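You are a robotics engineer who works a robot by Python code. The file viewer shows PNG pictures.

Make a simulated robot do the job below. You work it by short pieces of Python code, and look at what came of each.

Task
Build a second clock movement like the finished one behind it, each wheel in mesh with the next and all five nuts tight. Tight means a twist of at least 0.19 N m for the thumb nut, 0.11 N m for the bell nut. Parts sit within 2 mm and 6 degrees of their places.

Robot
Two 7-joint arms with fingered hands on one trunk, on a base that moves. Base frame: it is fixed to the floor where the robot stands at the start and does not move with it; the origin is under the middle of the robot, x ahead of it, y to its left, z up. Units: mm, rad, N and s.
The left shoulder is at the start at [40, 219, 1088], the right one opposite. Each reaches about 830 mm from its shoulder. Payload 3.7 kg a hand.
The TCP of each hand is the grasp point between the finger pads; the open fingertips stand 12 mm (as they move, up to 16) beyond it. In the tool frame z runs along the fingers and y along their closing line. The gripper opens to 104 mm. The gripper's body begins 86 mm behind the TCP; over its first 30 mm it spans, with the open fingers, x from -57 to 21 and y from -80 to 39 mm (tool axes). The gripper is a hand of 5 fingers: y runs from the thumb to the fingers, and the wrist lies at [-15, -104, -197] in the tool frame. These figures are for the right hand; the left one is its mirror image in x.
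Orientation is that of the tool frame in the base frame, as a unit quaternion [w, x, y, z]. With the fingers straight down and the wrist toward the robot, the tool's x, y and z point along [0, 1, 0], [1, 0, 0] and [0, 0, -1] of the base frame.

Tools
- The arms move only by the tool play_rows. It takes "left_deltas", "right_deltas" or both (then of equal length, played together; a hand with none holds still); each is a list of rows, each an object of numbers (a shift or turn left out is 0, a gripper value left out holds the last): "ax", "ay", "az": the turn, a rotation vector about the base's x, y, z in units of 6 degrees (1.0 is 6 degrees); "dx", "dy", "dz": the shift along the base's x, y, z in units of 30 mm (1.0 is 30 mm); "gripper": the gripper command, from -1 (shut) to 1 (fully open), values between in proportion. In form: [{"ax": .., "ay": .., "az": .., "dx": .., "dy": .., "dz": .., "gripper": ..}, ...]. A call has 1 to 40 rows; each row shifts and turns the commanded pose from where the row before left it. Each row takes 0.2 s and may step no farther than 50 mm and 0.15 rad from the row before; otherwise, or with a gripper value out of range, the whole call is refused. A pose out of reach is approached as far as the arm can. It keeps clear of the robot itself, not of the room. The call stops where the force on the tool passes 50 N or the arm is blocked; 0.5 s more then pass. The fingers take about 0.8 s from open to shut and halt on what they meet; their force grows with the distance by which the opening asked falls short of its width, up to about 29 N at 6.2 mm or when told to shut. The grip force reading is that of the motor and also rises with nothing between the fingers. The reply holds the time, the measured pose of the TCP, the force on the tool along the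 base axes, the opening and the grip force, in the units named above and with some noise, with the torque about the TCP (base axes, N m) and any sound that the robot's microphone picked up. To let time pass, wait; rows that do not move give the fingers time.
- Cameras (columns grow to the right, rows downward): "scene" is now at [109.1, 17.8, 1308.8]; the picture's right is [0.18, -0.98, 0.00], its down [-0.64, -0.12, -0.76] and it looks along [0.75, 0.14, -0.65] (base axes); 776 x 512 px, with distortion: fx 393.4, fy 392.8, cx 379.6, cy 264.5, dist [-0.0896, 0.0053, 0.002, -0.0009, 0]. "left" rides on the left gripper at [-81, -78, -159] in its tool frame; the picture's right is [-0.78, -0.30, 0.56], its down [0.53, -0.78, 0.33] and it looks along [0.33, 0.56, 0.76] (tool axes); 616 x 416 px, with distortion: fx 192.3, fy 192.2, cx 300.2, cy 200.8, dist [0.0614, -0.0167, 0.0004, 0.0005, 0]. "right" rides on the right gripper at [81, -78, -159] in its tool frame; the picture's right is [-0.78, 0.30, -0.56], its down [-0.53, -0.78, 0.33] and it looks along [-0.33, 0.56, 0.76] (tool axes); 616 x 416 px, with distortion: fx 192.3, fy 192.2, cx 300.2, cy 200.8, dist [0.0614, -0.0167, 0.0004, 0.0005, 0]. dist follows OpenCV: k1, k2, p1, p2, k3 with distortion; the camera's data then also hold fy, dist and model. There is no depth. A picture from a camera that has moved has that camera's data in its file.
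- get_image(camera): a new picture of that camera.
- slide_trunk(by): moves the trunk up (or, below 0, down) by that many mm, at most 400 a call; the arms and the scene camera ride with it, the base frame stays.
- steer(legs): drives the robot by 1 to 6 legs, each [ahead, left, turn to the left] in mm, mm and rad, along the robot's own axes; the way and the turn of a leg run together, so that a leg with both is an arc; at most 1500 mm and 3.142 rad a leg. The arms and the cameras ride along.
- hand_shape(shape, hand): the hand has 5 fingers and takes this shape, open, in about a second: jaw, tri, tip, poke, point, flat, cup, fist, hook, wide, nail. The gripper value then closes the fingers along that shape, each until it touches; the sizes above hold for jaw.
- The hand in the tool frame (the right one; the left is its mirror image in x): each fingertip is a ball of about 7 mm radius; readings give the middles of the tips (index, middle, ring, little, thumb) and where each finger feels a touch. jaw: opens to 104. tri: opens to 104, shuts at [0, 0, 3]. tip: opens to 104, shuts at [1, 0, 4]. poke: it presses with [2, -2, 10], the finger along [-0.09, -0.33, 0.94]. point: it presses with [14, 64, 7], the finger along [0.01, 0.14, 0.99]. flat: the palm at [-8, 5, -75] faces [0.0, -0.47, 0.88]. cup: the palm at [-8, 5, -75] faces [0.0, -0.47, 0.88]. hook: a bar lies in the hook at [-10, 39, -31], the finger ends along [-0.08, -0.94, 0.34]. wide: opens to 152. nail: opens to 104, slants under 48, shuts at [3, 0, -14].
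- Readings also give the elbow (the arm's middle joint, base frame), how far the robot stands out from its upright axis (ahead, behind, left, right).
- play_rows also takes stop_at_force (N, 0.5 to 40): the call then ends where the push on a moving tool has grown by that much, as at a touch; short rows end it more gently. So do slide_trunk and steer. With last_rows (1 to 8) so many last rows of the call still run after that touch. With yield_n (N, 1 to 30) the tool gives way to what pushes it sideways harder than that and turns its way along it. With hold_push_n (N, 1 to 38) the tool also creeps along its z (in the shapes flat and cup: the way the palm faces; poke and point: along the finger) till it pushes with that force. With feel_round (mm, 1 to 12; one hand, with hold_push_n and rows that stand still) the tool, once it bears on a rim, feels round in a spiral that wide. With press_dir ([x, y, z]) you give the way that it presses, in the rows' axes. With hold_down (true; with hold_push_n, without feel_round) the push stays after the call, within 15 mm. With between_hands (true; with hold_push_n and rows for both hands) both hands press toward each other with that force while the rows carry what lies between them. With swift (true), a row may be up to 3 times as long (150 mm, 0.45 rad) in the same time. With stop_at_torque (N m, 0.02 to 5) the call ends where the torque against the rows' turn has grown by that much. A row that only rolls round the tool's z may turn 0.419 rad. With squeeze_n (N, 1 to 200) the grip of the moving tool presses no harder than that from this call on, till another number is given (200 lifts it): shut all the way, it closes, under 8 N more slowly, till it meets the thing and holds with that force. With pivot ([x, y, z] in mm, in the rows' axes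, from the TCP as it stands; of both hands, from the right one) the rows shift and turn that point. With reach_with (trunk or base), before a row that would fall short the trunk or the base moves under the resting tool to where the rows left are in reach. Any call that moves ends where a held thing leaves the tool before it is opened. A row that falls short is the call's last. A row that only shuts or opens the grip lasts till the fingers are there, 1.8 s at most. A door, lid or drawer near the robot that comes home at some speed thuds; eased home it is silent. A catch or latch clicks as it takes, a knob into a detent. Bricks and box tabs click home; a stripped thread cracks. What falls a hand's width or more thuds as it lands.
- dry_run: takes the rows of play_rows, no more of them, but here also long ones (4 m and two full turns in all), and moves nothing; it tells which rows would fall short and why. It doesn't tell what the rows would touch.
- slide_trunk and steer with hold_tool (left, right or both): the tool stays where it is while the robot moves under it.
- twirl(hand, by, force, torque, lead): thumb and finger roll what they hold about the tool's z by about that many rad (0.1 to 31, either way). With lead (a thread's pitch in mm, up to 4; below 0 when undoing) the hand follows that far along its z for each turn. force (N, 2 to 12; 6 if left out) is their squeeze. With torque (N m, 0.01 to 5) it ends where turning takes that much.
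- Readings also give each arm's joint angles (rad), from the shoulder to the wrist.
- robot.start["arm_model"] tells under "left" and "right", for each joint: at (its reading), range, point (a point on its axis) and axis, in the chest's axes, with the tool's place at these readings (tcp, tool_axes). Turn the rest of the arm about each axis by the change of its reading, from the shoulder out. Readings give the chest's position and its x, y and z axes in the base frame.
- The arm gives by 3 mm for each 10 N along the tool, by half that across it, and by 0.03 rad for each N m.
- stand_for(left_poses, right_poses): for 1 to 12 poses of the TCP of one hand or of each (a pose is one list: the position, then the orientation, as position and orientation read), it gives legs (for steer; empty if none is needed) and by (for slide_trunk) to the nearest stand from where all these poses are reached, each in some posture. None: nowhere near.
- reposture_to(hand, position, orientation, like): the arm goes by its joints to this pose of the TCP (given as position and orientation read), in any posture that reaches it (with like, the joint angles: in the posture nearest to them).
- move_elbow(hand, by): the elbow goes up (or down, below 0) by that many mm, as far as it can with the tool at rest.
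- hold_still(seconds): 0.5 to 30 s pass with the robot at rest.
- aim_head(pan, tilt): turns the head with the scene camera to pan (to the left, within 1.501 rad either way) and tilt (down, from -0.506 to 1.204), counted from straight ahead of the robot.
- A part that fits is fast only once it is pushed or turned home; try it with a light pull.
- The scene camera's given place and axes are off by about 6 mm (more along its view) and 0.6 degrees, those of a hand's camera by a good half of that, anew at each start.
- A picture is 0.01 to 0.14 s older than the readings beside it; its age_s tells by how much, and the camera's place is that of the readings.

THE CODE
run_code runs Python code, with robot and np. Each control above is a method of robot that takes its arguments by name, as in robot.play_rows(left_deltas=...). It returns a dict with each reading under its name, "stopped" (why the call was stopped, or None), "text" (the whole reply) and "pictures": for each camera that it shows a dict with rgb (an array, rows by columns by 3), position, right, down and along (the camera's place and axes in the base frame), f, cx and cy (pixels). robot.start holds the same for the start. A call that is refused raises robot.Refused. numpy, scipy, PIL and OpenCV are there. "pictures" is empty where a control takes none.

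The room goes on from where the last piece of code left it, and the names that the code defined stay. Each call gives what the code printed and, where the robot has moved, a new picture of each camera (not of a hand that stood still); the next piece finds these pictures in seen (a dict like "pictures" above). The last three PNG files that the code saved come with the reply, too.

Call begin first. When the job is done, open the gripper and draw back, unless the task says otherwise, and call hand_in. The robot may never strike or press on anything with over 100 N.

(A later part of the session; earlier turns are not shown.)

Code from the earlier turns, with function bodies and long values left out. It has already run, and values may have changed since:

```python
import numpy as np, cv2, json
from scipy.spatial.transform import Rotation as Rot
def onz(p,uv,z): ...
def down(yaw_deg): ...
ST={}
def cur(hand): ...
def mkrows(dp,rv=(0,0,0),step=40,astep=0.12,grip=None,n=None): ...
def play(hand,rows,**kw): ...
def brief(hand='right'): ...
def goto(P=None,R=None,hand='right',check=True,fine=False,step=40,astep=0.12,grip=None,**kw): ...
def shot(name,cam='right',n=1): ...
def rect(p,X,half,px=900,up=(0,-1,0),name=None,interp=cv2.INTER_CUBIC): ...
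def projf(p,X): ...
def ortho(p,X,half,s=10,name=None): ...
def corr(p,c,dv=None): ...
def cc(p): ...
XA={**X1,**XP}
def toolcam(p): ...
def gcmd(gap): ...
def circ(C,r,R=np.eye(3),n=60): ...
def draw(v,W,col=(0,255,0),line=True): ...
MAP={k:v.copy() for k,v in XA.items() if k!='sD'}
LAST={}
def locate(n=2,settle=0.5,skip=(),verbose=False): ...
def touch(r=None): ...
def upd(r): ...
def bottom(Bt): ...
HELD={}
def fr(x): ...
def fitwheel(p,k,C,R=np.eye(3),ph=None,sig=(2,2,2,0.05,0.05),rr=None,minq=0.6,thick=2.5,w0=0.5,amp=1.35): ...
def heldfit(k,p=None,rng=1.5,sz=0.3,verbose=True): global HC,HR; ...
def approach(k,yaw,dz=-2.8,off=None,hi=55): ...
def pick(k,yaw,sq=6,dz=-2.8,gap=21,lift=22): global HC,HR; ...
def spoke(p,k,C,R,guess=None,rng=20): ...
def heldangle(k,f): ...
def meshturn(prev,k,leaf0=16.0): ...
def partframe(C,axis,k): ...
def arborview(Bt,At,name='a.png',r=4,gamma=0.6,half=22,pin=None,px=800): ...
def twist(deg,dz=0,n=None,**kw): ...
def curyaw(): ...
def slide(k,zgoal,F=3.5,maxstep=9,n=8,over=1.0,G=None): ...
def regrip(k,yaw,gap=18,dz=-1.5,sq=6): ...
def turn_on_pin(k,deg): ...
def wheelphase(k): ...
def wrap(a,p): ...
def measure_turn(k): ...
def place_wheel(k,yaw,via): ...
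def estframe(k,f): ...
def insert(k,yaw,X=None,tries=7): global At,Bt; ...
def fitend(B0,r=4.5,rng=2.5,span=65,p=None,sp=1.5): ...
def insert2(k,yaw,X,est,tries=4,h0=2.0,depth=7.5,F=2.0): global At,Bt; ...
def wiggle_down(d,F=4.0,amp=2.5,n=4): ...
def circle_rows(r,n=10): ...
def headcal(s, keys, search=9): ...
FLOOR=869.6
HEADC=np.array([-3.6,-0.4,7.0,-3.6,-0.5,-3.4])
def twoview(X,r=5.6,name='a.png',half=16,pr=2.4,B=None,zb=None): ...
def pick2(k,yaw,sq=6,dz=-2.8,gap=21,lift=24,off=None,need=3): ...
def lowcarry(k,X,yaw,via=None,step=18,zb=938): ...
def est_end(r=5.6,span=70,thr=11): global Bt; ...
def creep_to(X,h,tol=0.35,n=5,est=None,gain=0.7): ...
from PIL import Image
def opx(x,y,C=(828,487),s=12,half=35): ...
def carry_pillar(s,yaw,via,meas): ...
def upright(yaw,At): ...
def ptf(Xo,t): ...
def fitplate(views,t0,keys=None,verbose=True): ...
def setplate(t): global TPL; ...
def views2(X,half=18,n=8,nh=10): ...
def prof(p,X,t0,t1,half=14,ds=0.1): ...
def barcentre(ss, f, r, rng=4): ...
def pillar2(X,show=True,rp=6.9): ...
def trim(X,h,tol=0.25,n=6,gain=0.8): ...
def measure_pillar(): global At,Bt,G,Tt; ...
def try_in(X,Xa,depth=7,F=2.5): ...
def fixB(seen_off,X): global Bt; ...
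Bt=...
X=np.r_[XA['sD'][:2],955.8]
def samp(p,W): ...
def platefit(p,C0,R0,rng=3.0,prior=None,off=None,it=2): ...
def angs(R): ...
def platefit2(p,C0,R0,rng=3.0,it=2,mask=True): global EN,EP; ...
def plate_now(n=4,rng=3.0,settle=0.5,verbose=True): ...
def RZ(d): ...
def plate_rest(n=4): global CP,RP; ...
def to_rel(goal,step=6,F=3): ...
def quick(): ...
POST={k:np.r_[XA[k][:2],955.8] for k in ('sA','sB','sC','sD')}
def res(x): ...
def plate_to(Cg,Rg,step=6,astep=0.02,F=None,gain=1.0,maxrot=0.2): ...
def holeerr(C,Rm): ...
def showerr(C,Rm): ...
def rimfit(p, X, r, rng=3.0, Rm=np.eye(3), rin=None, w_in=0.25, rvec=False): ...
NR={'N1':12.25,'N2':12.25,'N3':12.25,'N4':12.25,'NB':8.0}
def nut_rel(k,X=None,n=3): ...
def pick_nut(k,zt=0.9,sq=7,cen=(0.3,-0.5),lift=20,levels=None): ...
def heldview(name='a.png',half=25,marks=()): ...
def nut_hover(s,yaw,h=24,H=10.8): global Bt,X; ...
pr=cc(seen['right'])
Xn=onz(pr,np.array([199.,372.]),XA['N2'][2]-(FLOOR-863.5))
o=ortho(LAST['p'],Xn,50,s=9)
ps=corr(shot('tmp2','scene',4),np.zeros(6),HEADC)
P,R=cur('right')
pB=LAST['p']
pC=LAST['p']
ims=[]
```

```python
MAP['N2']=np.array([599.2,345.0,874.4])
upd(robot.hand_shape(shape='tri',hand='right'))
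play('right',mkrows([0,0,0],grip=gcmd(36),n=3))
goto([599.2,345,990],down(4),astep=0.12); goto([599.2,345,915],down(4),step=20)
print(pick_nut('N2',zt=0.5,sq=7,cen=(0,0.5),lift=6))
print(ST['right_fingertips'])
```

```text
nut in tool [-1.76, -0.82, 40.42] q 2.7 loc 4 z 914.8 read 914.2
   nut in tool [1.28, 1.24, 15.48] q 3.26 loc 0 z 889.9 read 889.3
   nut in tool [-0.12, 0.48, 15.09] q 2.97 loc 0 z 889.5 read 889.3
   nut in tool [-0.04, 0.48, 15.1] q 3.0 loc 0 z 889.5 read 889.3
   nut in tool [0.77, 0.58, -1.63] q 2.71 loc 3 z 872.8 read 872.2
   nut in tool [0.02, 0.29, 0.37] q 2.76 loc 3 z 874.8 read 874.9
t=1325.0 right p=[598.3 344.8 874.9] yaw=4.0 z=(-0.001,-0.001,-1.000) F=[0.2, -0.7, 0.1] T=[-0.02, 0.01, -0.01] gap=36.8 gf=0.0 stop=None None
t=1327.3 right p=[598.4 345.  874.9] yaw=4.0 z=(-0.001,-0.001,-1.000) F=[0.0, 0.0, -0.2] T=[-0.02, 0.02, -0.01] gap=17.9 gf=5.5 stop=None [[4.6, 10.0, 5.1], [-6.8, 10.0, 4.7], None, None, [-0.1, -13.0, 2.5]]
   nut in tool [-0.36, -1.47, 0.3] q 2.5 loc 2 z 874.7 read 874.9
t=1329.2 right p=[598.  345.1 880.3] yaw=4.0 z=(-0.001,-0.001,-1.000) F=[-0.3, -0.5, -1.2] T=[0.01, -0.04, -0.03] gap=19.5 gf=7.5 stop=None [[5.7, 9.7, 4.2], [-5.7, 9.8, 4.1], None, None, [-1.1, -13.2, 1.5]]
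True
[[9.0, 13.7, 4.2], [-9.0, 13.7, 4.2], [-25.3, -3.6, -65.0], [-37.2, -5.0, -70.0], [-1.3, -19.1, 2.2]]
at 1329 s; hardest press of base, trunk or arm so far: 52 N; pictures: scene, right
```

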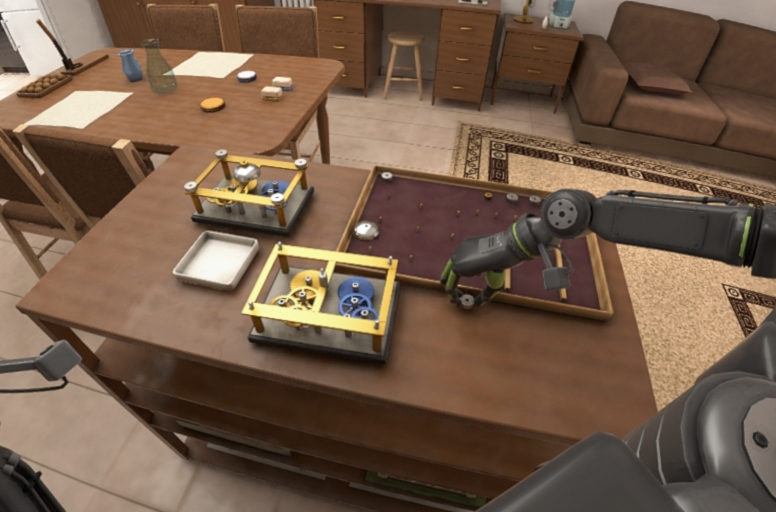

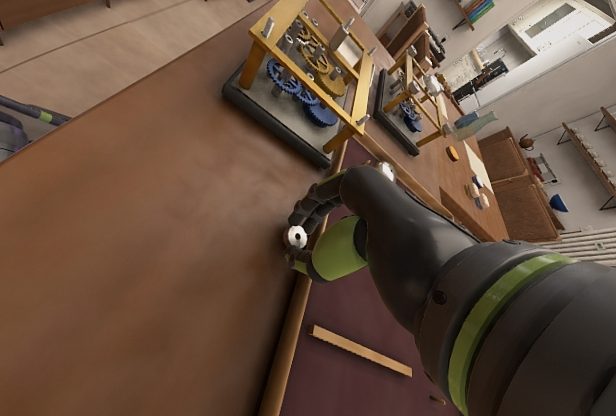

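```python
def held_state(n=2):
    p=toolcam(cc(shot('tmp','right',n)))
    k=HELD['k']
    Tt,q_=rimfit(p,HELD['top'],NR[k],rng=3,rin=3.2 if k!='NB' else 2.7)
    print('  t',round(ST['time'],1),'top',np.round(Tt,1).tolist(),round(q_,1),'gap',ST['right_finger_gap'],'gf',ST['right_finger_force'],[t for t in (touch() or []) if t],[ST['right_fingertips'][j] for j in (0,1,4)],ST['stopped'])
    return Tt
held_state()
for d in ([0,50,0],[-50,0,0],[50,20,0],[-50,0,0],[50,-20,0],[0,30,0]):
    play('right',mkrows(d,step=10)); held_state()
    if ST['stopped']: break
```

```text
t 1329.2 top [-0.8, -1.2, 0.3] 2.2 gap 19.5 gf 7.5 [[5.7, 9.7, 4.2], [-5.7, 9.8, 4.1], [-1.1, -13.2, 1.5]] [[9.0, 13.7, 4.2], [-9.0, 13.7, 4.2], [-1.3, -19.1, 2.2]] None
  t 1330.5 top [-0.1, -0.9, 0.3] 2.1 gap 19.7 gf 6.7 [[5.5, 9.9, 3.7], [-6.0, 8.9, 2.9], [-0.1, -13.1, 2.0]] [[9.0, 13.7, 4.2], [-9.0, 13.7, 4.2], [0.8, -18.8, 1.9]] None
  t 1331.9 top [-0.1, -0.9, 0.3] 2.1 gap 19.7 gf 7.2 [[5.5, 10.1, 3.8], [-5.1, 10.4, 3.7], [0.0, -13.7, 0.6]] [[9.0, 13.7, 4.2], [-9.0, 13.7, 4.2], [0.8, -18.8, 1.9]] None
  t 1333.6 top [-0.6, -1.2, 0.3] 2.2 gap 20.3 gf 7.2 [[6.4, 10.9, 3.1], [-5.7, 9.3, 2.9], [-1.2, -13.4, 3.2]] [[9.0, 13.6, 3.0], [-9.2, 14.8, 2.9], [0.8, -18.8, 1.9]] None
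  t 1335.1 top [-0.7, -1.2, 0.3] 2.1 gap 20.3 gf 7.2 [[5.5, 10.0, 3.5], [-5.6, 10.2, 2.8], [-1.0, -12.9, 2.3]] [[9.0, 13.6, 3.0], [-9.2, 14.8, 2.9], [0.8, -18.8, 1.9]] None
  t 1336.7 top [-0.7, -1.2, 0.3] 2.2 gap 20.3 gf 7.0 [[6.1, 9.6, 2.6], [-5.9, 10.3, 2.1], [-1.1, -13.3, 1.6]] [[9.0, 13.6, 3.0], [-9.2, 14.8, 2.9], [0.8, -18.8, 1.9]] None
  t 1337.7 top [-0.7, -1.2, 0.3] 2.2 gap 20.3 gf 7.0 [[5.9, 9.8, 3.0], [-6.8, 10.7, 3.4], [-0.2, -13.5, 2.0]] [[9.0, 13.6, 3.0], [-9.2, 14.8, 2.9], [0.8, -18.8, 1.9]] None
at 1338 s; hardest press of base, trunk or arm so far: 52 N; pictures: scene, right
```

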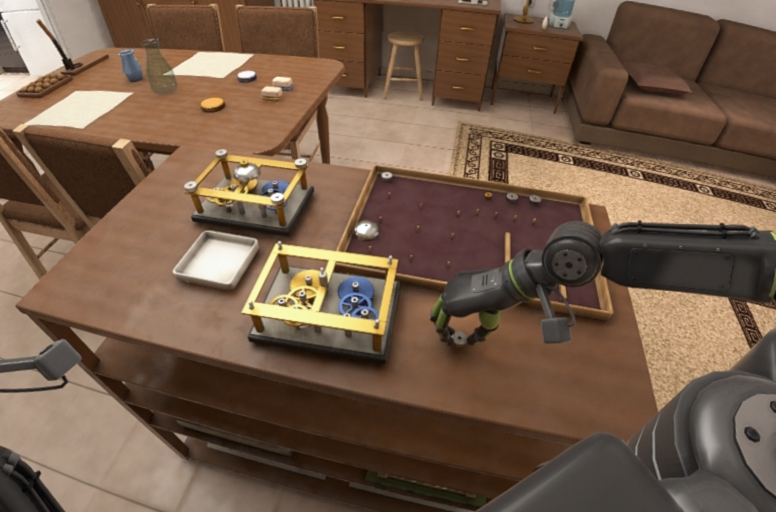

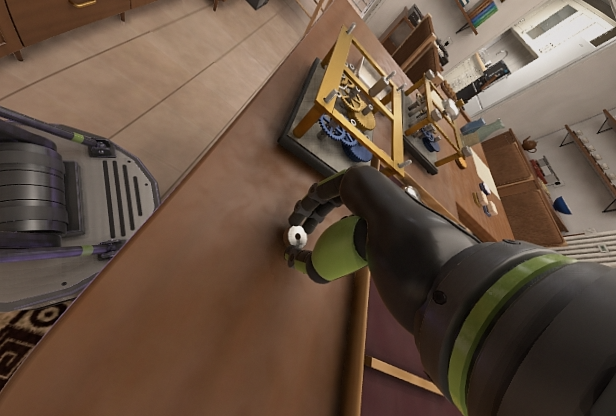

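```python
play('right',mkrows([0,0,-9],n=9),stop_at_force=1.8); print(brief(),touch())
play('right',mkrows([0,0,0],grip=gcmd(32),n=3)); upd(robot.hold_still(seconds=0.5)); print(brief(),touch())
play('right',mkrows([0,0,-6],n=8),stop_at_force=3.0); upd(robot.hold_still(seconds=0.6))
print(brief(),touch(),ST['right_mean force'],ST['right_fingertips'])
held_state(4)
```

```text
t=1340.0 right p=[596.6 425.1 874.1] yaw=3.6 z=(-0.001,0.001,-1.000) F=[-0.5, 0.4, 0.4] T=[0.0, 0.02, 0.02] gap=19.5 gf=6.4 stop=stopped in row 9 (right hand): the force on the tool changed by as much as was asked; the commanded pose now lies on the row's line, as far along as the tool got [[5.6, 9.9, 4.5], [-6.3, 10.5, 2.6], None, None, [0.4, -12.7, 3.3]]
t=1342.2 right p=[596.7 425.  874.2] yaw=3.6 z=(-0.001,0.001,-1.000) F=[-0.3, 0.4, -0.6] T=[0.04, 0.02, 0.01] gap=32.8 gf=0.2 stop=None None
t=1344.6 right p=[597.1 424.4 873.2] yaw=3.6 z=(-0.001,0.001,-1.000) F=[0.0, 0.2, 1.1] T=[0.02, 0.0, 0.01] gap=33.2 gf=0.0 stop=None None [0.2, -0.33, 0.32] [[7.3, 22.8, 3.9], [-9.2, 23.6, 3.9], [-25.3, -6.8, -54.8], [-36.1, -8.3, -62.1], [-0.4, -24.3, 2.9]]
  t 1344.6 top [-1.3, -0.5, 0.3] 2.5 gap 33.2 gf 0.0 [] [[7.3, 22.8, 3.9], [-9.2, 23.6, 3.9], [-0.4, -24.3, 2.9]] None
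at 1345 s; hardest press of base, trunk or arm so far: 52 N; pictures: scene, right
```

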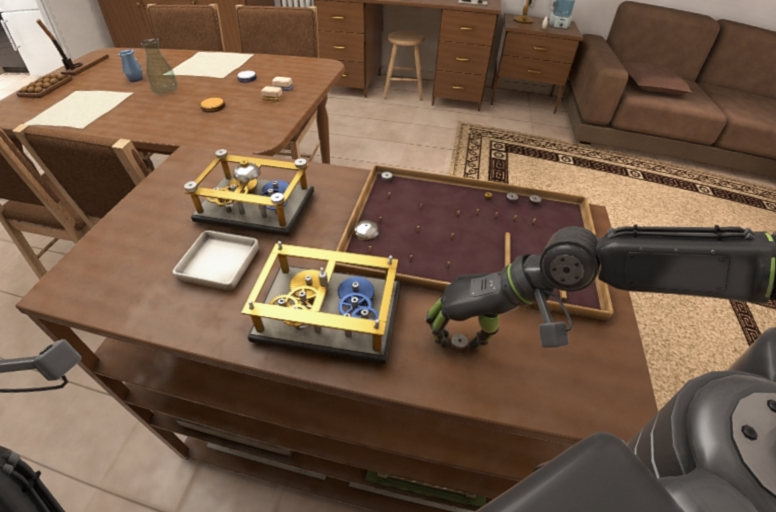

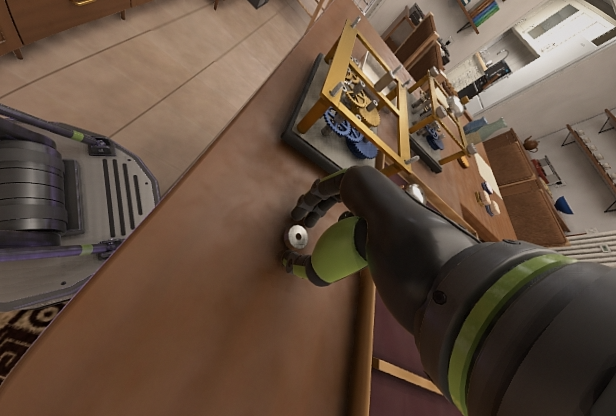

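```python
play('right',mkrows([0,0,0],n=4),hold_push_n=3); print(brief(),touch(),ST['right_fingertips'])
play('right',mkrows([0,0,0],grip=-1,n=1)+mkrows([0,0,0],n=3),hold_push_n=3,squeeze_n=7); print(brief(),touch(),ST['right_fingertips'])
zc=ST['right_position'][2]
HELD['top']=np.array([0,-1,zc-874.4])
held_state(4)
play('right',mkrows([0,0,8],step=3)); upd(robot.hold_still(seconds=0.6))
held_state(4)
locate(n=4); Tt,q_=rimfit(toolcam(LAST['p']),HELD['top'],12.25,rin=3.2)
heldview(marks=[(Tt,12.3),(Tt+[0,0,11],12.3)])
```

```text
t=1345.6 right p=[597.  423.9 873. ] yaw=3.6 z=(-0.000,0.003,-1.000) F=[0.2, -0.5, 1.3] T=[0.02, 0.01, 0.01] gap=33.1 gf=0.1 stop=None [[13.7, 24.0, 12.3], None, None, None, [4.3, -26.8, 11.7]] [[9.2, 23.7, 3.9], [-9.2, 23.6, 3.9], [-25.3, -6.8, -54.8], [-36.1, -8.3, -62.1], [-0.4, -24.3, 2.9]]
t=1346.9 right p=[597.3 424.1 873.4] yaw=3.8 z=(-0.001,0.001,-1.000) F=[-0.2, -0.1, 2.0] T=[0.02, 0.03, -0.02] gap=16.4 gf=6.7 stop=None [[5.4, 10.9, 6.0], [-6.0, 8.8, 4.0], None, None, [0.4, -15.4, 5.4]] [[9.2, 14.1, 4.5], [-8.9, 14.2, 4.1], [-25.1, -6.5, -55.7], [-36.1, -8.3, -62.1], [0.5, -20.2, 3.2]]
  t 1346.9 top [-0.2, -2.0, -1.0] 2.2 gap 16.4 gf 6.7 [[5.4, 10.9, 6.0], [-6.0, 8.8, 4.0], [0.4, -15.4, 5.4]] [[9.2, 14.1, 4.5], [-8.9, 14.2, 4.1], [0.5, -20.2, 3.2]] None
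  t 1348.6 top [-0.6, -0.5, -1.0] 2.4 gap 16.0 gf 7.0 [[6.3, 10.8, 4.2], [-5.8, 10.7, 3.6], [0.5, -12.2, 2.9]] [[9.2, 14.1, 4.5], [-8.9, 14.2, 4.1], [-0.3, -18.8, 3.5]] None
at 1349 s; hardest press of base, trunk or arm so far: 52 N; pictures: scene, right, a.png
```

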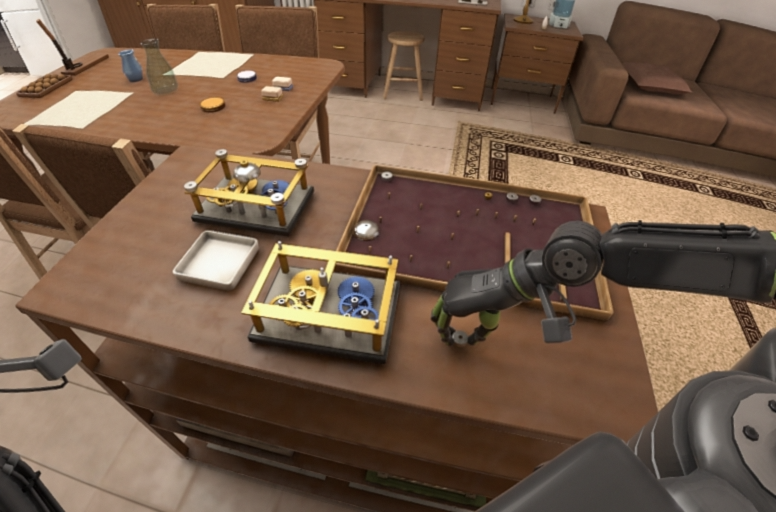

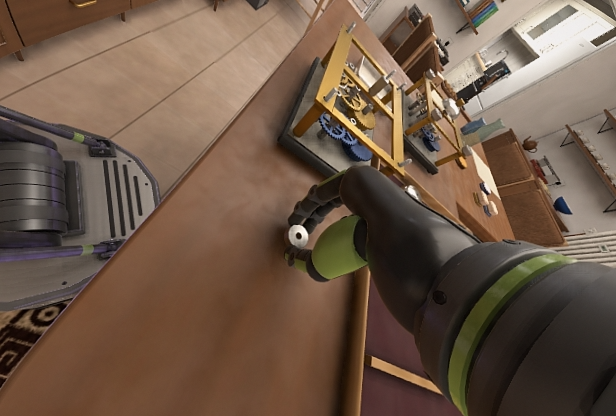

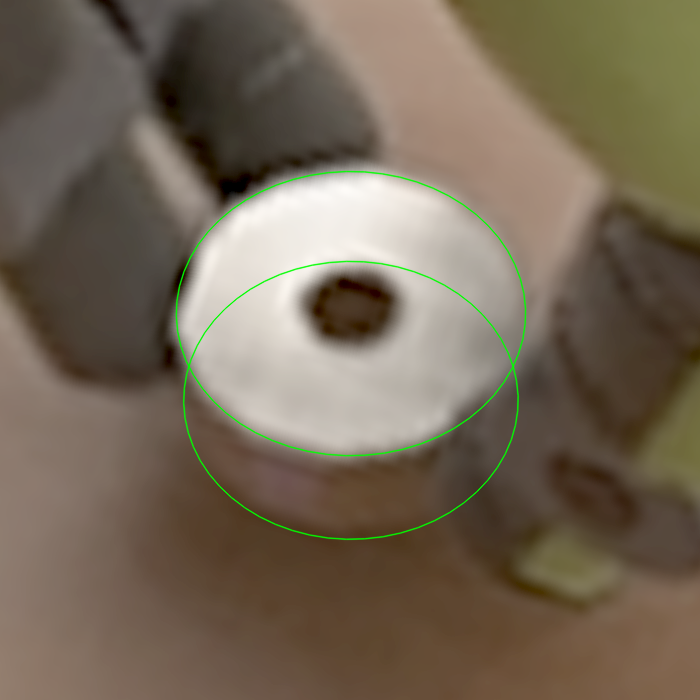

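```python
def nut_hover(s,yaw,h=24,H=11.0,step=10):
    global Bt,X
    X=POST[s].copy() if isinstance(s,str) else np.array(s,float)
    Bt=HELD['top']+[0,0,H]
    P,R=cur('right')
    z=X[2]+h+Bt[2]
    ok=True
    if P[2]<z-3: ok=goto([P[0],P[1],z],R,step=step)
    ok=ok and goto(np.r_[X[:2]-(down(yaw)@Bt)[:2],z],down(yaw),step=step,astep=0.06)
    assert ok
    locate(n=6,verbose=True)
    k=HELD['k']
    Tt,q_=rimfit(toolcam(LAST['p']),HELD['top'],NR[k],rng=2.5,rin=3.2 if k!='NB' else 2.7); print('top',Tt,round(q_,2),touch(),list(LAST['ob']))
    Bt=Tt+[0,0,H]
    v=rect(LAST['p'],X+[0,0,10],28,800,up=(0,0,1))
    v['rgb']=(255*(v['rgb']/255.)**0.7).astype(np.uint8)
    draw(v,circ(X,2.0),(255,0,0)); draw(v,circ(X-[0,0,15.5],3.5),(255,0,0))
    draw(v,circ(LAST['P']+LAST['R']@Tt,NR[k])); draw(v,circ(bottom(Bt),NR[k]))
    Image.fromarray(v['rgb']).save('a.png')
goto([625,385,885],down(4),step=10)
nut_hover('sC',4)
```

```text
loc [733.7 358.1 990.5] read [731.4 358.6 991. ] cam [734.3 357.8 990.5] n 6 rms 0.11
top [-0.5 -0.9 -1. ] 2.02 [[6.7, 8.8, 4.0], [-6.2, 10.0, 4.0], None, None, [0.5, -14.1, 2.8]] ['a_G2', 'a_B2', 'a_G3', 'a_B3', 'a_G4', 'a_FLY']
at 1356 s; hardest press of base, trunk or arm so far: 52 N; pictures: scene, right, a.png
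```

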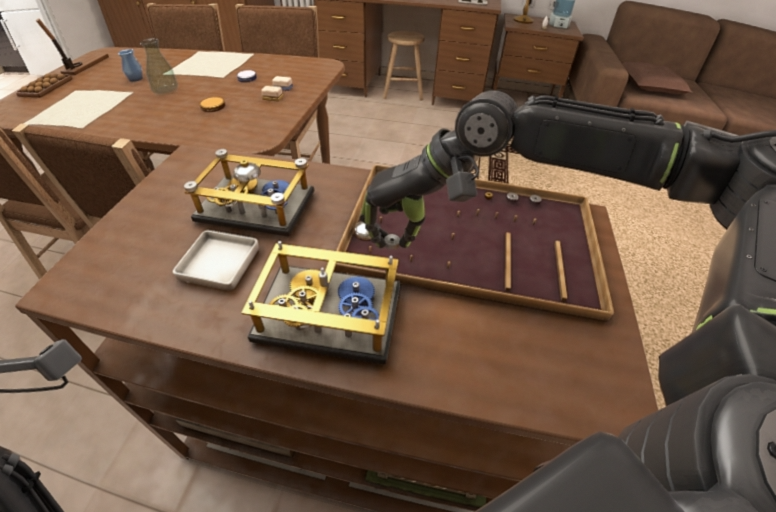

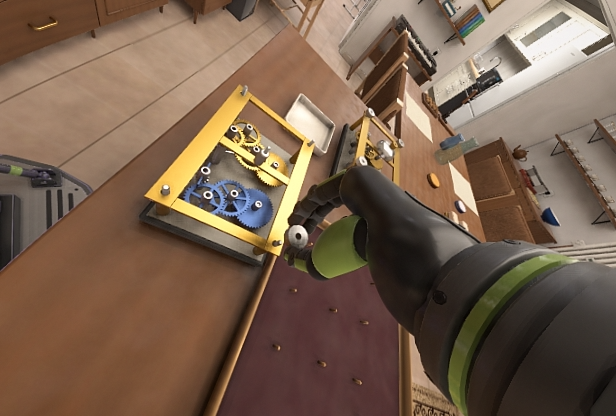

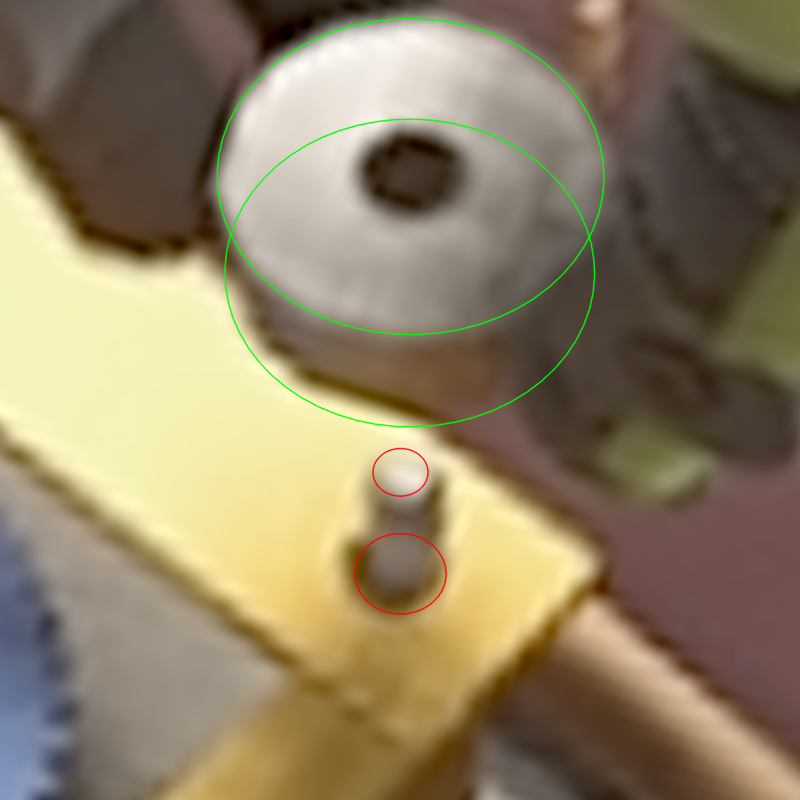

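```python
def nut_trim(h,tol=0.3,n=6,H=10.8):
    global Bt
    for i in range(n):
        locate(n=3); k=HELD['k']
        Tt,q_=rimfit(toolcam(LAST['p']),np.r_[Bt[:2],HELD['top'][2]],NR[k],rng=2.0,rin=3.2 if k!='NB' else 2.7)
        Bt=Tt+[0,0,H]
        e=bottom(Bt)-X; e[2]-=h
        print('   trim',np.round(e,2).tolist(),np.round(Tt,1).tolist(),round(q_,1),len(LAST['ob']))
        if np.abs(e[:2]).max()<tol and abs(e[2])<0.9: return True
        d=-0.8*e
        if abs(e[2])>3: d=-e
        if abs(e[2])<0.5: d[2]=0
        play('right',mkrows(d,step=6) if np.linalg.norm(d)>6 else mkrows(d,n=2))
    return False
nut_trim(2.0,tol=0.4)
play('right',mkrows([0,0,-10],n=12),stop_at_force=2.5)
print(brief(),touch())
locate(n=4); print(bottom(Bt)-X)
Tt,q_=rimfit(toolcam(LAST['p']),HELD['top'],12.25,rin=3.2); print(Tt)
heldview(marks=[(Tt,12.3),(Tt+[0,0,11],12.3)])
```

```text
trim [0.53, -1.18, 22.8] [-0.5, -0.9, -1.0] 1.8 6
   trim [-0.13, -0.69, -0.86] [-0.6, -0.8, -1.0] 1.8 6
   trim [-0.52, -0.33, -0.51] [-0.5, -0.8, -1.0] 1.8 6
   trim [0.11, 0.29, 1.02] [-0.5, -0.8, -1.0] 1.8 6
   trim [0.3, -0.13, -0.8] [-0.4, -0.8, -1.0] 1.8 6
t=1365.2 right p=[732.6 359.8 958.7] yaw=4.1 z=(0.003,0.003,-1.000) F=[1.0, -2.2, -0.8] T=[-0.02, -0.05, -0.04] gap=16.2 gf=6.4 stop=stopped in row 12 (right hand): the force on the tool changed by as much as was asked; the commanded pose now lies on the row's line, as far along as the tool got [[6.3, 9.6, 3.9], [-5.9, 9.5, 4.1], None, None, [-1.1, -12.6, 2.6]]
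[ 0.2  0.  -6.2]
[-1.  -0.3 -1. ]
at 1366 s; hardest press of base, trunk or arm so far: 52 N; pictures: scene, right, a.png
```

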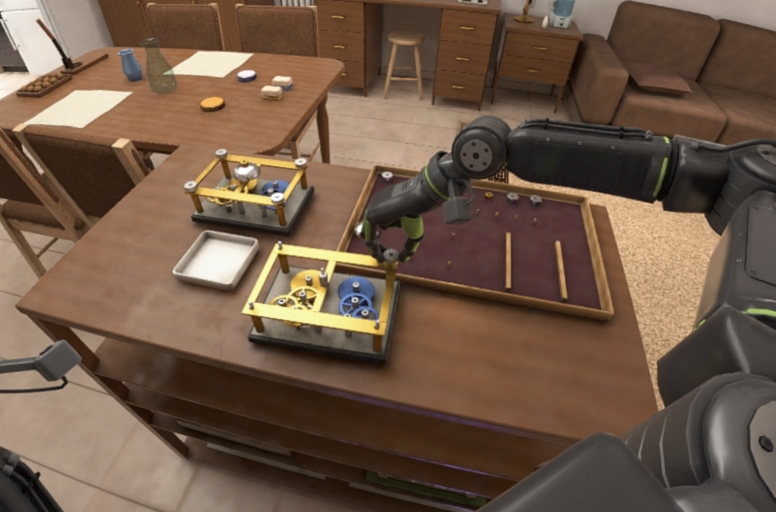

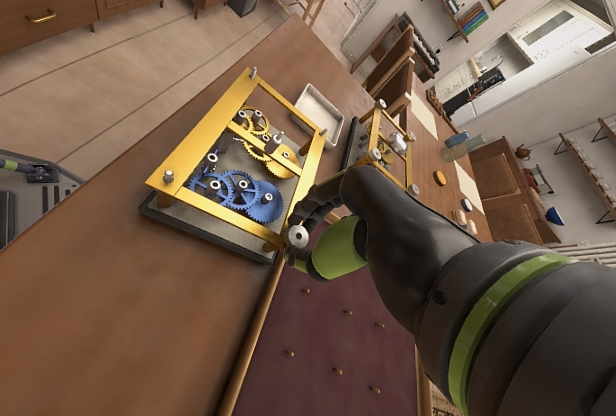

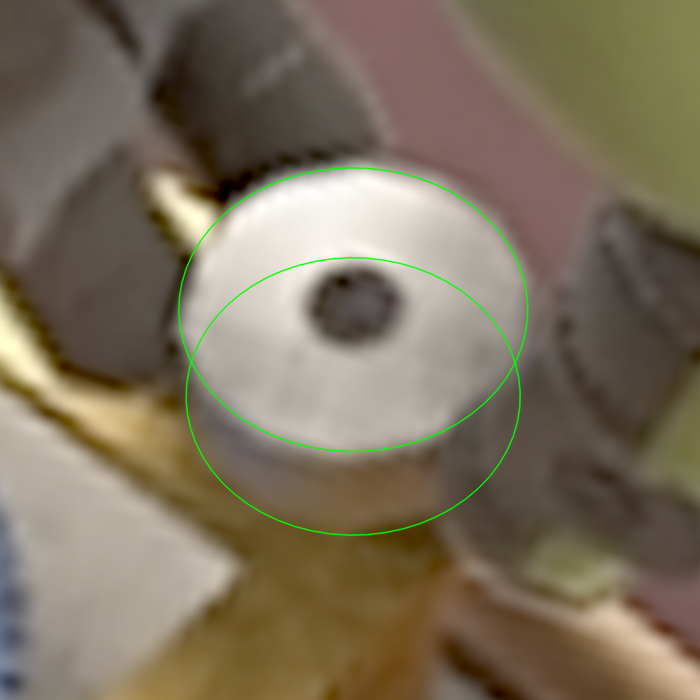

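```python
play('right',mkrows([0.2,-0.7,0],n=2)); print(brief())
play('right',mkrows([0,0,-8],n=10),stop_at_force=3)
upd(robot.hold_still(seconds=0.6))
print(brief(),touch(),ST['right_mean force'])
locate(n=4); print(bottom(Bt)-X)
Tt,q_=rimfit(toolcam(LAST['p']),HELD['top'],12.25,rin=3.2); print(Tt)
heldview(marks=[(Tt,12.3),(Tt+[0,0,11],12.3)])
```

```text
t=1366.2 right p=[732.6 359.8 958.7] yaw=4.1 z=(0.003,0.003,-1.000) F=[0.9, -1.6, -0.2] T=[-0.02, -0.03, 0.0] gap=16.2 gf=6.8 stop=None
t=1368.9 right p=[732.7 357.5 954.2] yaw=4.1 z=(0.003,0.003,-1.000) F=[1.4, -1.7, -1.3] T=[0.01, 0.02, 0.0] gap=16.3 gf=6.5 stop=None [[7.1, 9.7, 3.9], [-6.1, 10.1, 3.5], None, None, [-0.2, -13.3, 3.0]] [1.62, -2.13, -1.2]
[  0.6  -0.8 -11.6]
[-1.1 -0.3 -1. ]
at 1369 s; hardest press of base, trunk or arm so far: 52 N; pictures: scene, right, a.png
```

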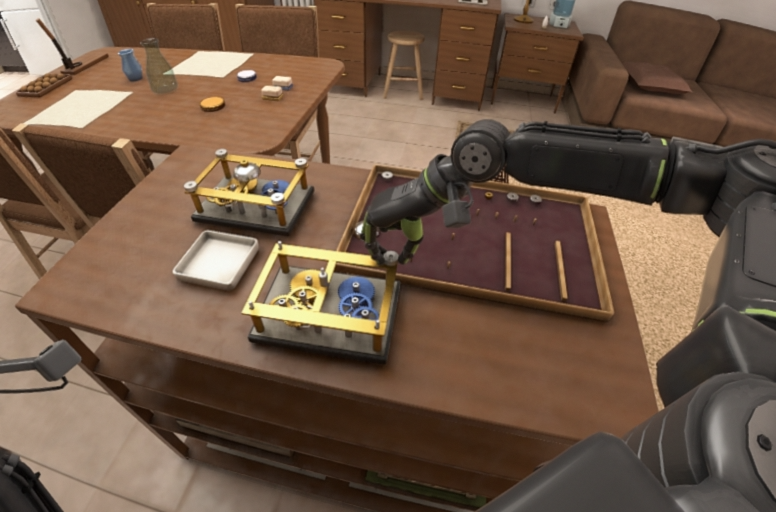

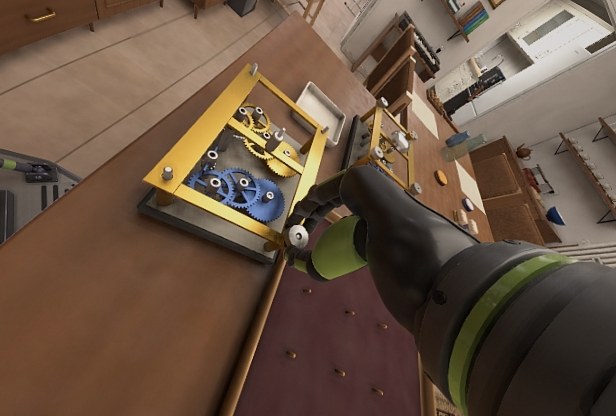

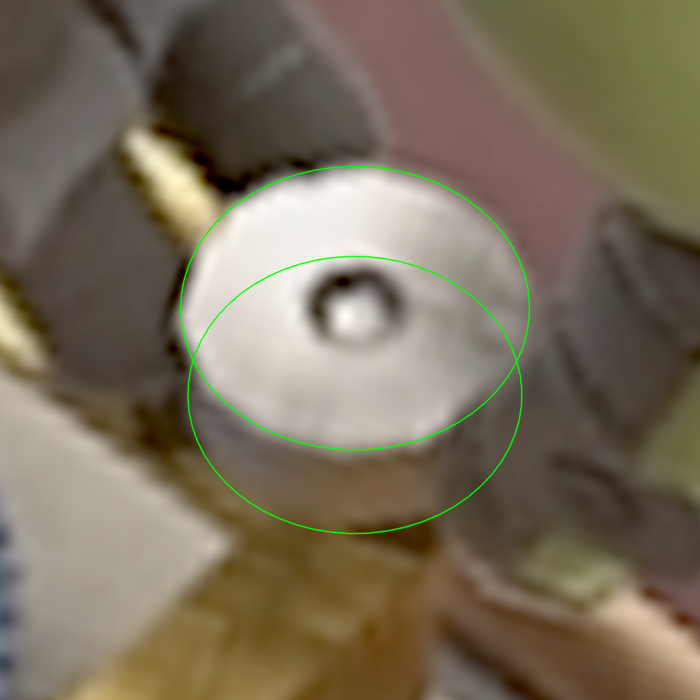

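```python
play('right',mkrows([0.7,-0.9,0],n=2)); upd(robot.hold_still(seconds=0.6)); print(brief(),ST['right_mean force'])
play('right',mkrows([0,0,-5],n=10),stop_at_force=3.5); print(brief())
upd(robot.hold_still(seconds=0.6))
print(brief(),touch(),ST['right_mean force'])
locate(n=4); print(bottom(Bt)-X,LAST['P'])
Tt,q_=rimfit(toolcam(LAST['p']),HELD['top'],12.25,rin=3.2); print(Tt)
heldview(marks=[(Tt,12.3),(Tt+[0,0,11],12.3)])
```

```text
t=1370.6 right p=[733.1 357.2 954.3] yaw=4.1 z=(0.001,0.001,-1.000) F=[-0.7, -0.3, -2.5] T=[0.01, -0.01, 0.01] gap=16.3 gf=7.5 stop=None [-0.34, -0.74, -1.99]
t=1372.6 right p=[732.3 358.1 953.8] yaw=4.1 z=(0.001,0.001,-1.000) F=[0.2, 0.9, 1.3] T=[-0.01, -0.02, 0.0] gap=16.3 gf=7.1 stop=stopped in row 8 (right hand): the force on the tool changed by as much as was asked; the commanded pose now lies on the row's line, as far along as the tool got
t=1373.2 right p=[732.2 358.3 953.9] yaw=4.1 z=(0.001,0.001,-1.000) F=[0.3, 0.0, 0.5] T=[-0.02, -0.03, 0.04] gap=16.3 gf=7.1 stop=None [[7.5, 9.5, 3.2], [-6.4, 10.2, 3.3], None, None, [-0.3, -14.1, 3.2]] [0.3, -0.17, 0.56]
[  1.1  -1.  -11.9] [734.1 358.4 953.7]
[-1.  -0.6 -1. ]
at 1374 s; hardest press of base, trunk or arm so far: 52 N; pictures: scene, a.png
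```

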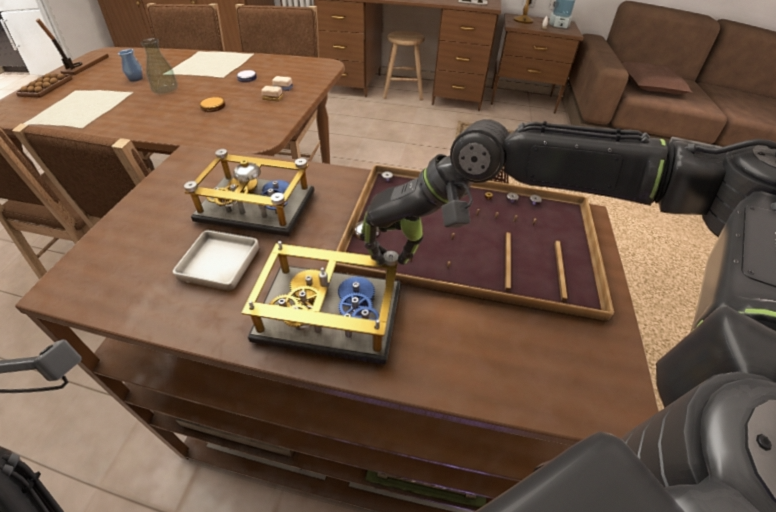

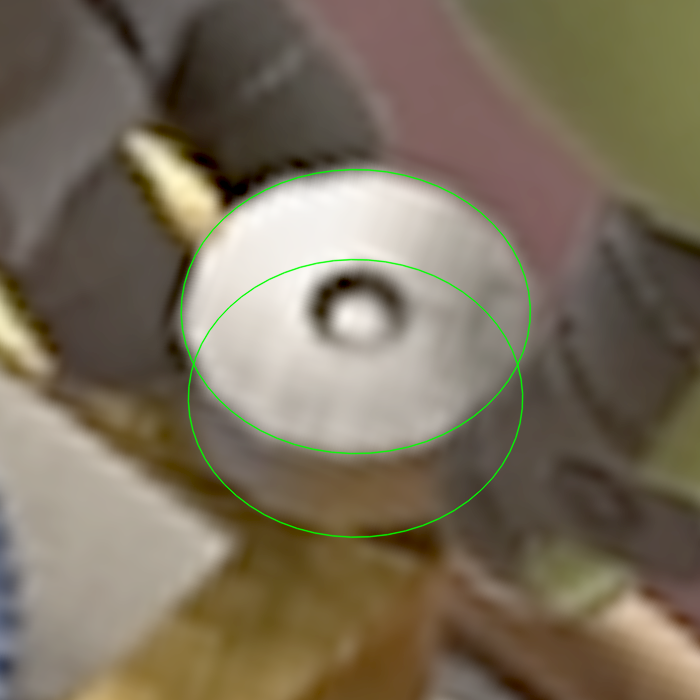

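```python
play('right',mkrows([0,0,0],grip=gcmd(34),n=3)); upd(robot.hold_still(seconds=0.5)); print(brief(),touch())
play('right',mkrows([0,0,25],step=8),stop_at_force=4); print(brief())
upd(robot.hand_shape(shape='tip',hand='right'))
play('right',mkrows([0,0,0],grip=gcmd(34),n=4))
def nut_height(X,r=12.25,z0=955,n=5,show=True):
    locate(n=n)
    p=LAST['p']
    Xd,q_=rimfit(p,np.r_[X[:2],z0],r,rng=4,rin=None)
    v_=p['position']-Xd; hdir=v_[:2]/np.linalg.norm(v_[:2]); slope=np.linalg.norm(v_[:2])/v_[2]
    al=(X[:2]-Xd[:2])@hdir; lat=(Xd[:2]-X[:2])@np.array([-hdir[1],hdir[0]])
    z=z0+al/slope
    print('   nut top z %.2f lateral %.2f q %.1f loc %d'%(z,lat,q_,len(LAST['ob'])))
    if show:
        v=rect(p,np.r_[X[:2],z-4],25,600,up=(0,0,1)); v['rgb']=(255*(v['rgb']/255.)**0.7).astype(np.uint8)
        draw(v,circ(Xd,r)); Image.fromarray(v['rgb']).save('a.png')
    return z,Xd
nut_height(X)
```

```text
t=1375.9 right p=[732.  358.5 953.8] yaw=4.1 z=(0.003,0.003,-1.000) F=[-0.1, -0.7, 0.5] T=[-0.01, -0.01, -0.01] gap=34.1 gf=0.0 stop=None None
t=1377.3 right p=[733.9 356.7 977.4] yaw=4.1 z=(0.003,0.003,-1.000) F=[0.3, 1.2, 0.4] T=[-0.01, -0.01, 0.0] gap=34.1 gf=0.1 stop=None
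   nut top z 957.75 lateral 0.54 q 2.2 loc 6
at 1381 s; hardest press of base, trunk or arm so far: 52 N; pictures: scene, right, a.png
```

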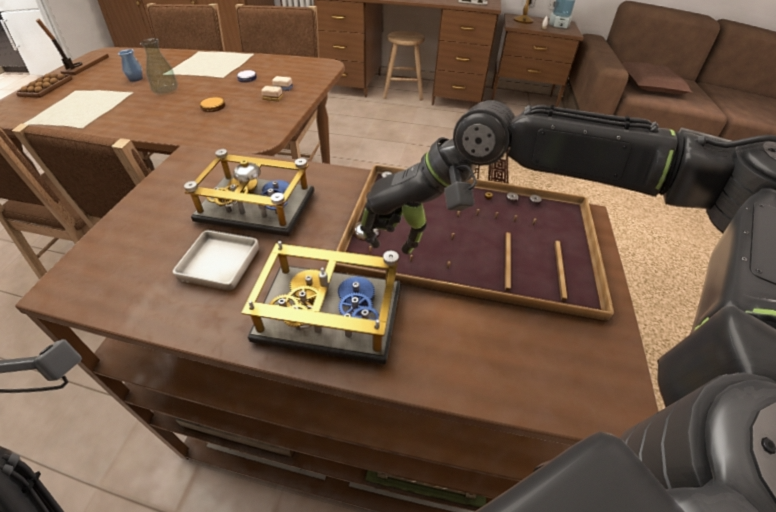

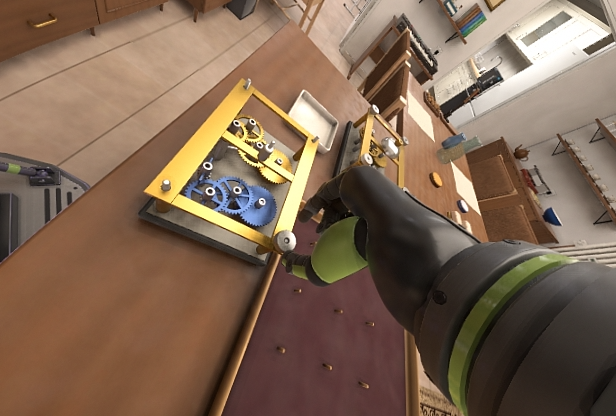

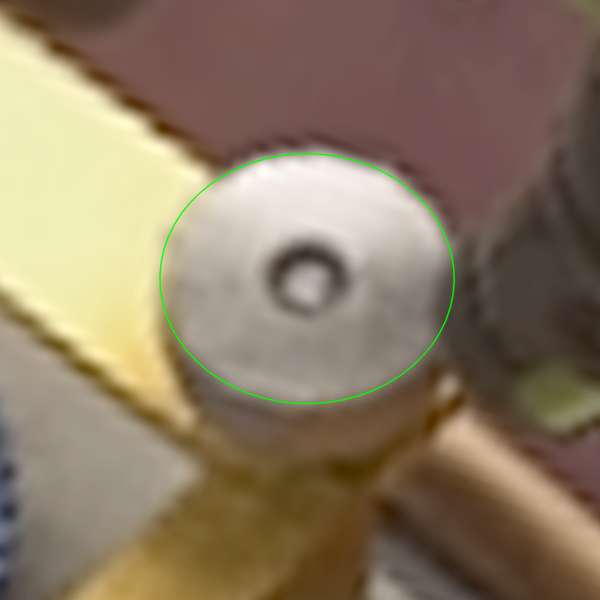

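```python
def centre_on(X,z,yaw,cen=(0.3,-0.6),tol=0.45,it=5,ztop=None,r=12.25):
    for i in range(it):
        locate(n=3)
        Xc=np.r_[X[:2],z]
        if ztop is not None:
            Xd,q_=rimfit(LAST['p'],np.r_[X[:2],ztop],r,rng=2.5)
            if q_>1.5:
                v_=LAST['p']['position']-Xd; hdir=v_[:2]/np.linalg.norm(v_[:2]); n_=np.array([-hdir[1],hdir[0]])
                Xc[:2]+=n_*((Xd[:2]-X[:2])@n_)
        e=Xc-(LAST['P']+LAST['R']@np.array([cen[0],cen[1],0]))
        rv=Rot.from_matrix(down(yaw)@LAST['R'].T).as_rotvec()
        print('   centre',np.round(e,2).tolist(),np.round(np.degrees(rv),1).tolist(),len(LAST['ob']))
        if np.abs(e[:2]).max()<tol and abs(e[2])<0.7 and np.linalg.norm(rv)<0.015: return True
        play('right',mkrows(e*(1 if np.linalg.norm(e)>3 else 0.85),rv if np.linalg.norm(rv)>0.01 else (0,0,0),step=5,astep=0.05),stop_at_force=4)
        if ST['stopped']: print(brief(),touch())
    return False
centre_on(X,954.5,4,ztop=957.5)
print(brief(),touch())
r=robot.twirl(hand='right',by=6.3,force=6,torque=0.1); upd(r)
print([l for l in r['text'].split('\n') if not l.startswith('left')])
```

```text
centre [-1.02, 0.01, -24.24] [-0.1, 0.0, -0.1] 6
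   centre [-0.28, 0.01, -0.2] [-0.2, 0.1, -0.1] 6
t=1383.3 right p=[733.3 357.2 954.5] yaw=4.1 z=(0.003,0.003,-1.000) F=[0.3, 0.3, -0.3] T=[0.01, 0.0, 0.01] gap=35.3 gf=0.0 stop=None None
['time: 1406.3', 'right_position: [733.1, 357.0, 954.5]', 'right_orientation: [0.0, 0.681, 0.732, 0.002]', 'right_ft_force: [-0.4, -1.2, 0.1]', 'right_mean force: [-0.21, -0.04, 0.1]', 'right_ft_torque: [0.01, 0.01, 0.0]', 'right_finger_gap: 29.3', 'right_finger_force: 0.1', 'right_shape: tip', 'right_fingertips: [[8.8, 21.0, 4.2], [-9.0, -2.1, -50.8], [-24.6, -6.2, -58.4], [-37.5, -7.0, -65.6], [-8.3, -19.3, 3.2]]', 'right_joint angles: [1.602, 1.22, -1.747, 1.864, 1.737, -0.791, -0.305]', 'right_elbow: [327.1, 385.6, 1185.6]', 'trunk travel left (down, up): [-424.0, 48.0]', 'robot x, y, heading: [574.9, 863.6, -0.786]', 'stands out: [531.0, 327.0, 295.0, 559.0]', 'chest position: [589.5, 874.9, 1188.8]', 'chest axes: [[0.7053, -0.7089, -0.0015], [0.7087, 0.7053, -0.0168], [0.013, 0.0108, 0.9999]]', 'head pan, tilt: [-0.48, 0.827]', 'hardest press of base, trunk or arm so far: 52 N', 'stops so far: 6, the hardest at 52 N', 'fingers rolled: 6.318', 'strokes: 10']
at 1406 s; hardest press of base, trunk or arm so far: 52 N; pictures: scene, right
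```

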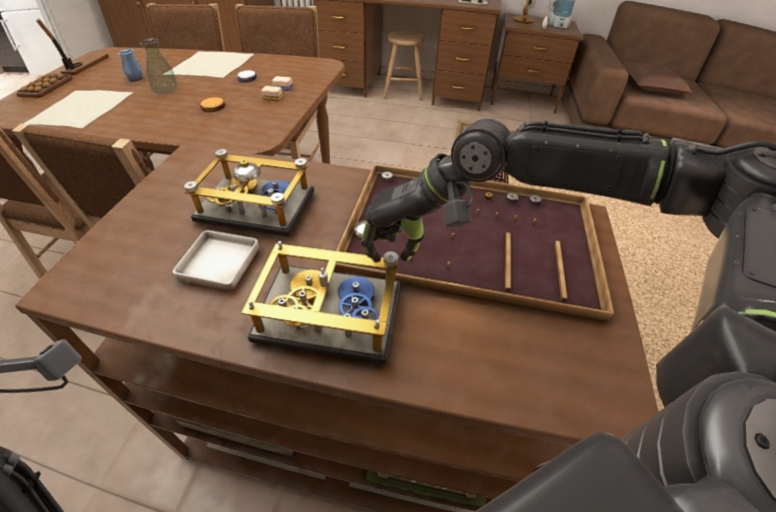

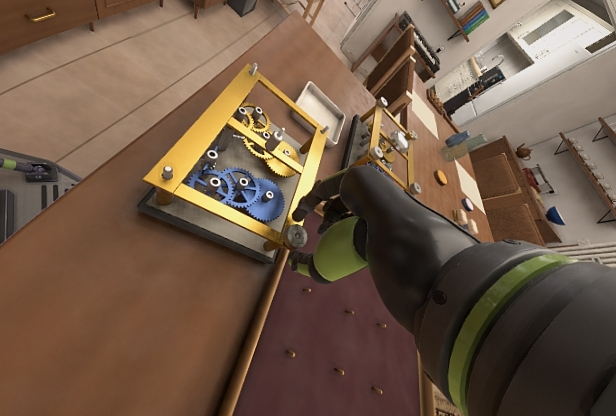

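```python
z,Xd=nut_height(X)
```

```text
nut top z 955.13 lateral 0.53 q 1.6 loc 6
at 1407 s; hardest press of base, trunk or arm so far: 52 N; pictures: scene, a.png
```

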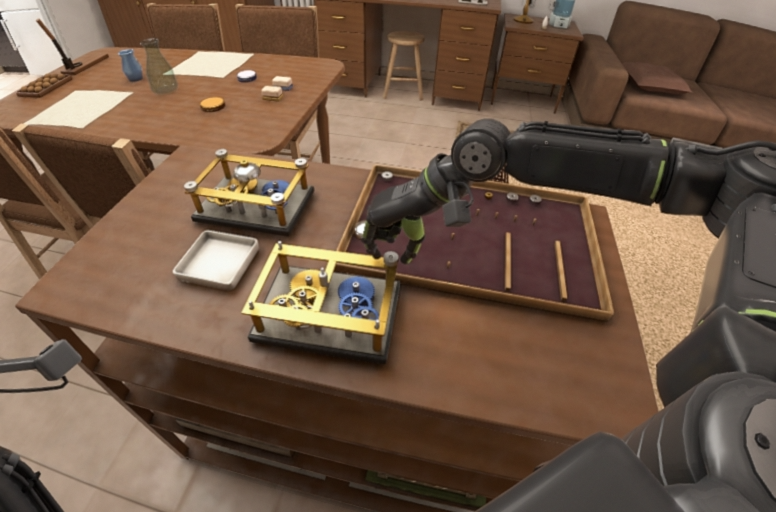

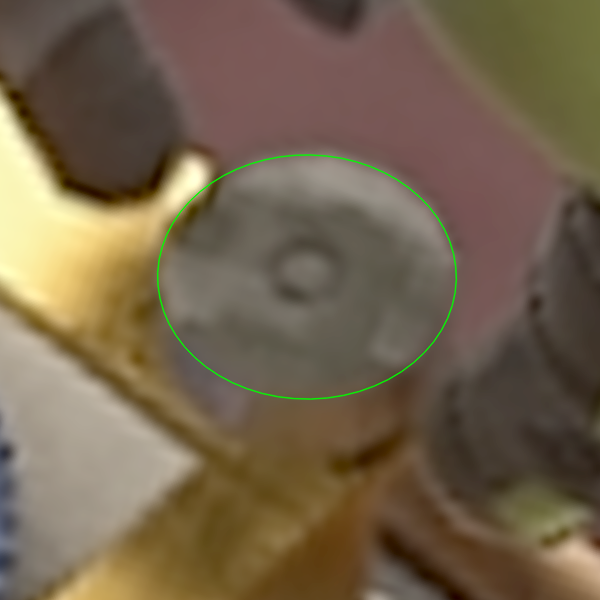

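```python
def twirl(by,force=6,torque=None,lead=None):
    kw=dict(hand='right',by=by,force=force)
    if torque: kw['torque']=torque
    if lead: kw['lead']=lead
    r=robot.twirl(**kw); upd(r)
    skip=('left','right_orient','right_joint','right_elbow','trunk','robot x','stands','chest','head','hardest','stops so','right_shape','right_mean')
    print(' | '.join(l for l in r['text'].split('\n') if not l.startswith(skip)))
    return r
play('right',mkrows([0,0,-1.2],n=2),stop_at_force=3); print(brief())
r=twirl(15,force=7,torque=0.1,lead=0.1)
z,Xd=nut_height(X)
```

```text
t=1407.6 right p=[732.2 357.8 952.9] yaw=4.1 z=(0.003,0.003,-1.000) F=[0.3, -0.2, -0.1] T=[0.04, 0.01, 0.02] gap=31.8 gf=0.2 stop=None
time: 1464.6 | right_position: [734.7, 357.8, 949.1] | right_ft_force: [-0.3, 0.3, 0.5] | right_ft_torque: [0.01, 0.01, -0.02] | right_finger_gap: 31.1 | right_finger_force: 0.0 | right_fingertips: [[-0.2, 21.8, 3.8], [-7.6, -4.2, -48.4], [-25.8, -7.4, -57.2], [-36.8, -7.8, -62.2], [0.3, -23.3, 2.8]] | fingers rolled: 12.846 | strokes: 21 | stopped: the twist at the wrist rose to the torque asked for
   nut top z 952.80 lateral -0.16 q 1.6 loc 7
at 1465 s; hardest press of base, trunk or arm so far: 52 N; pictures: scene, right, a.png
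```

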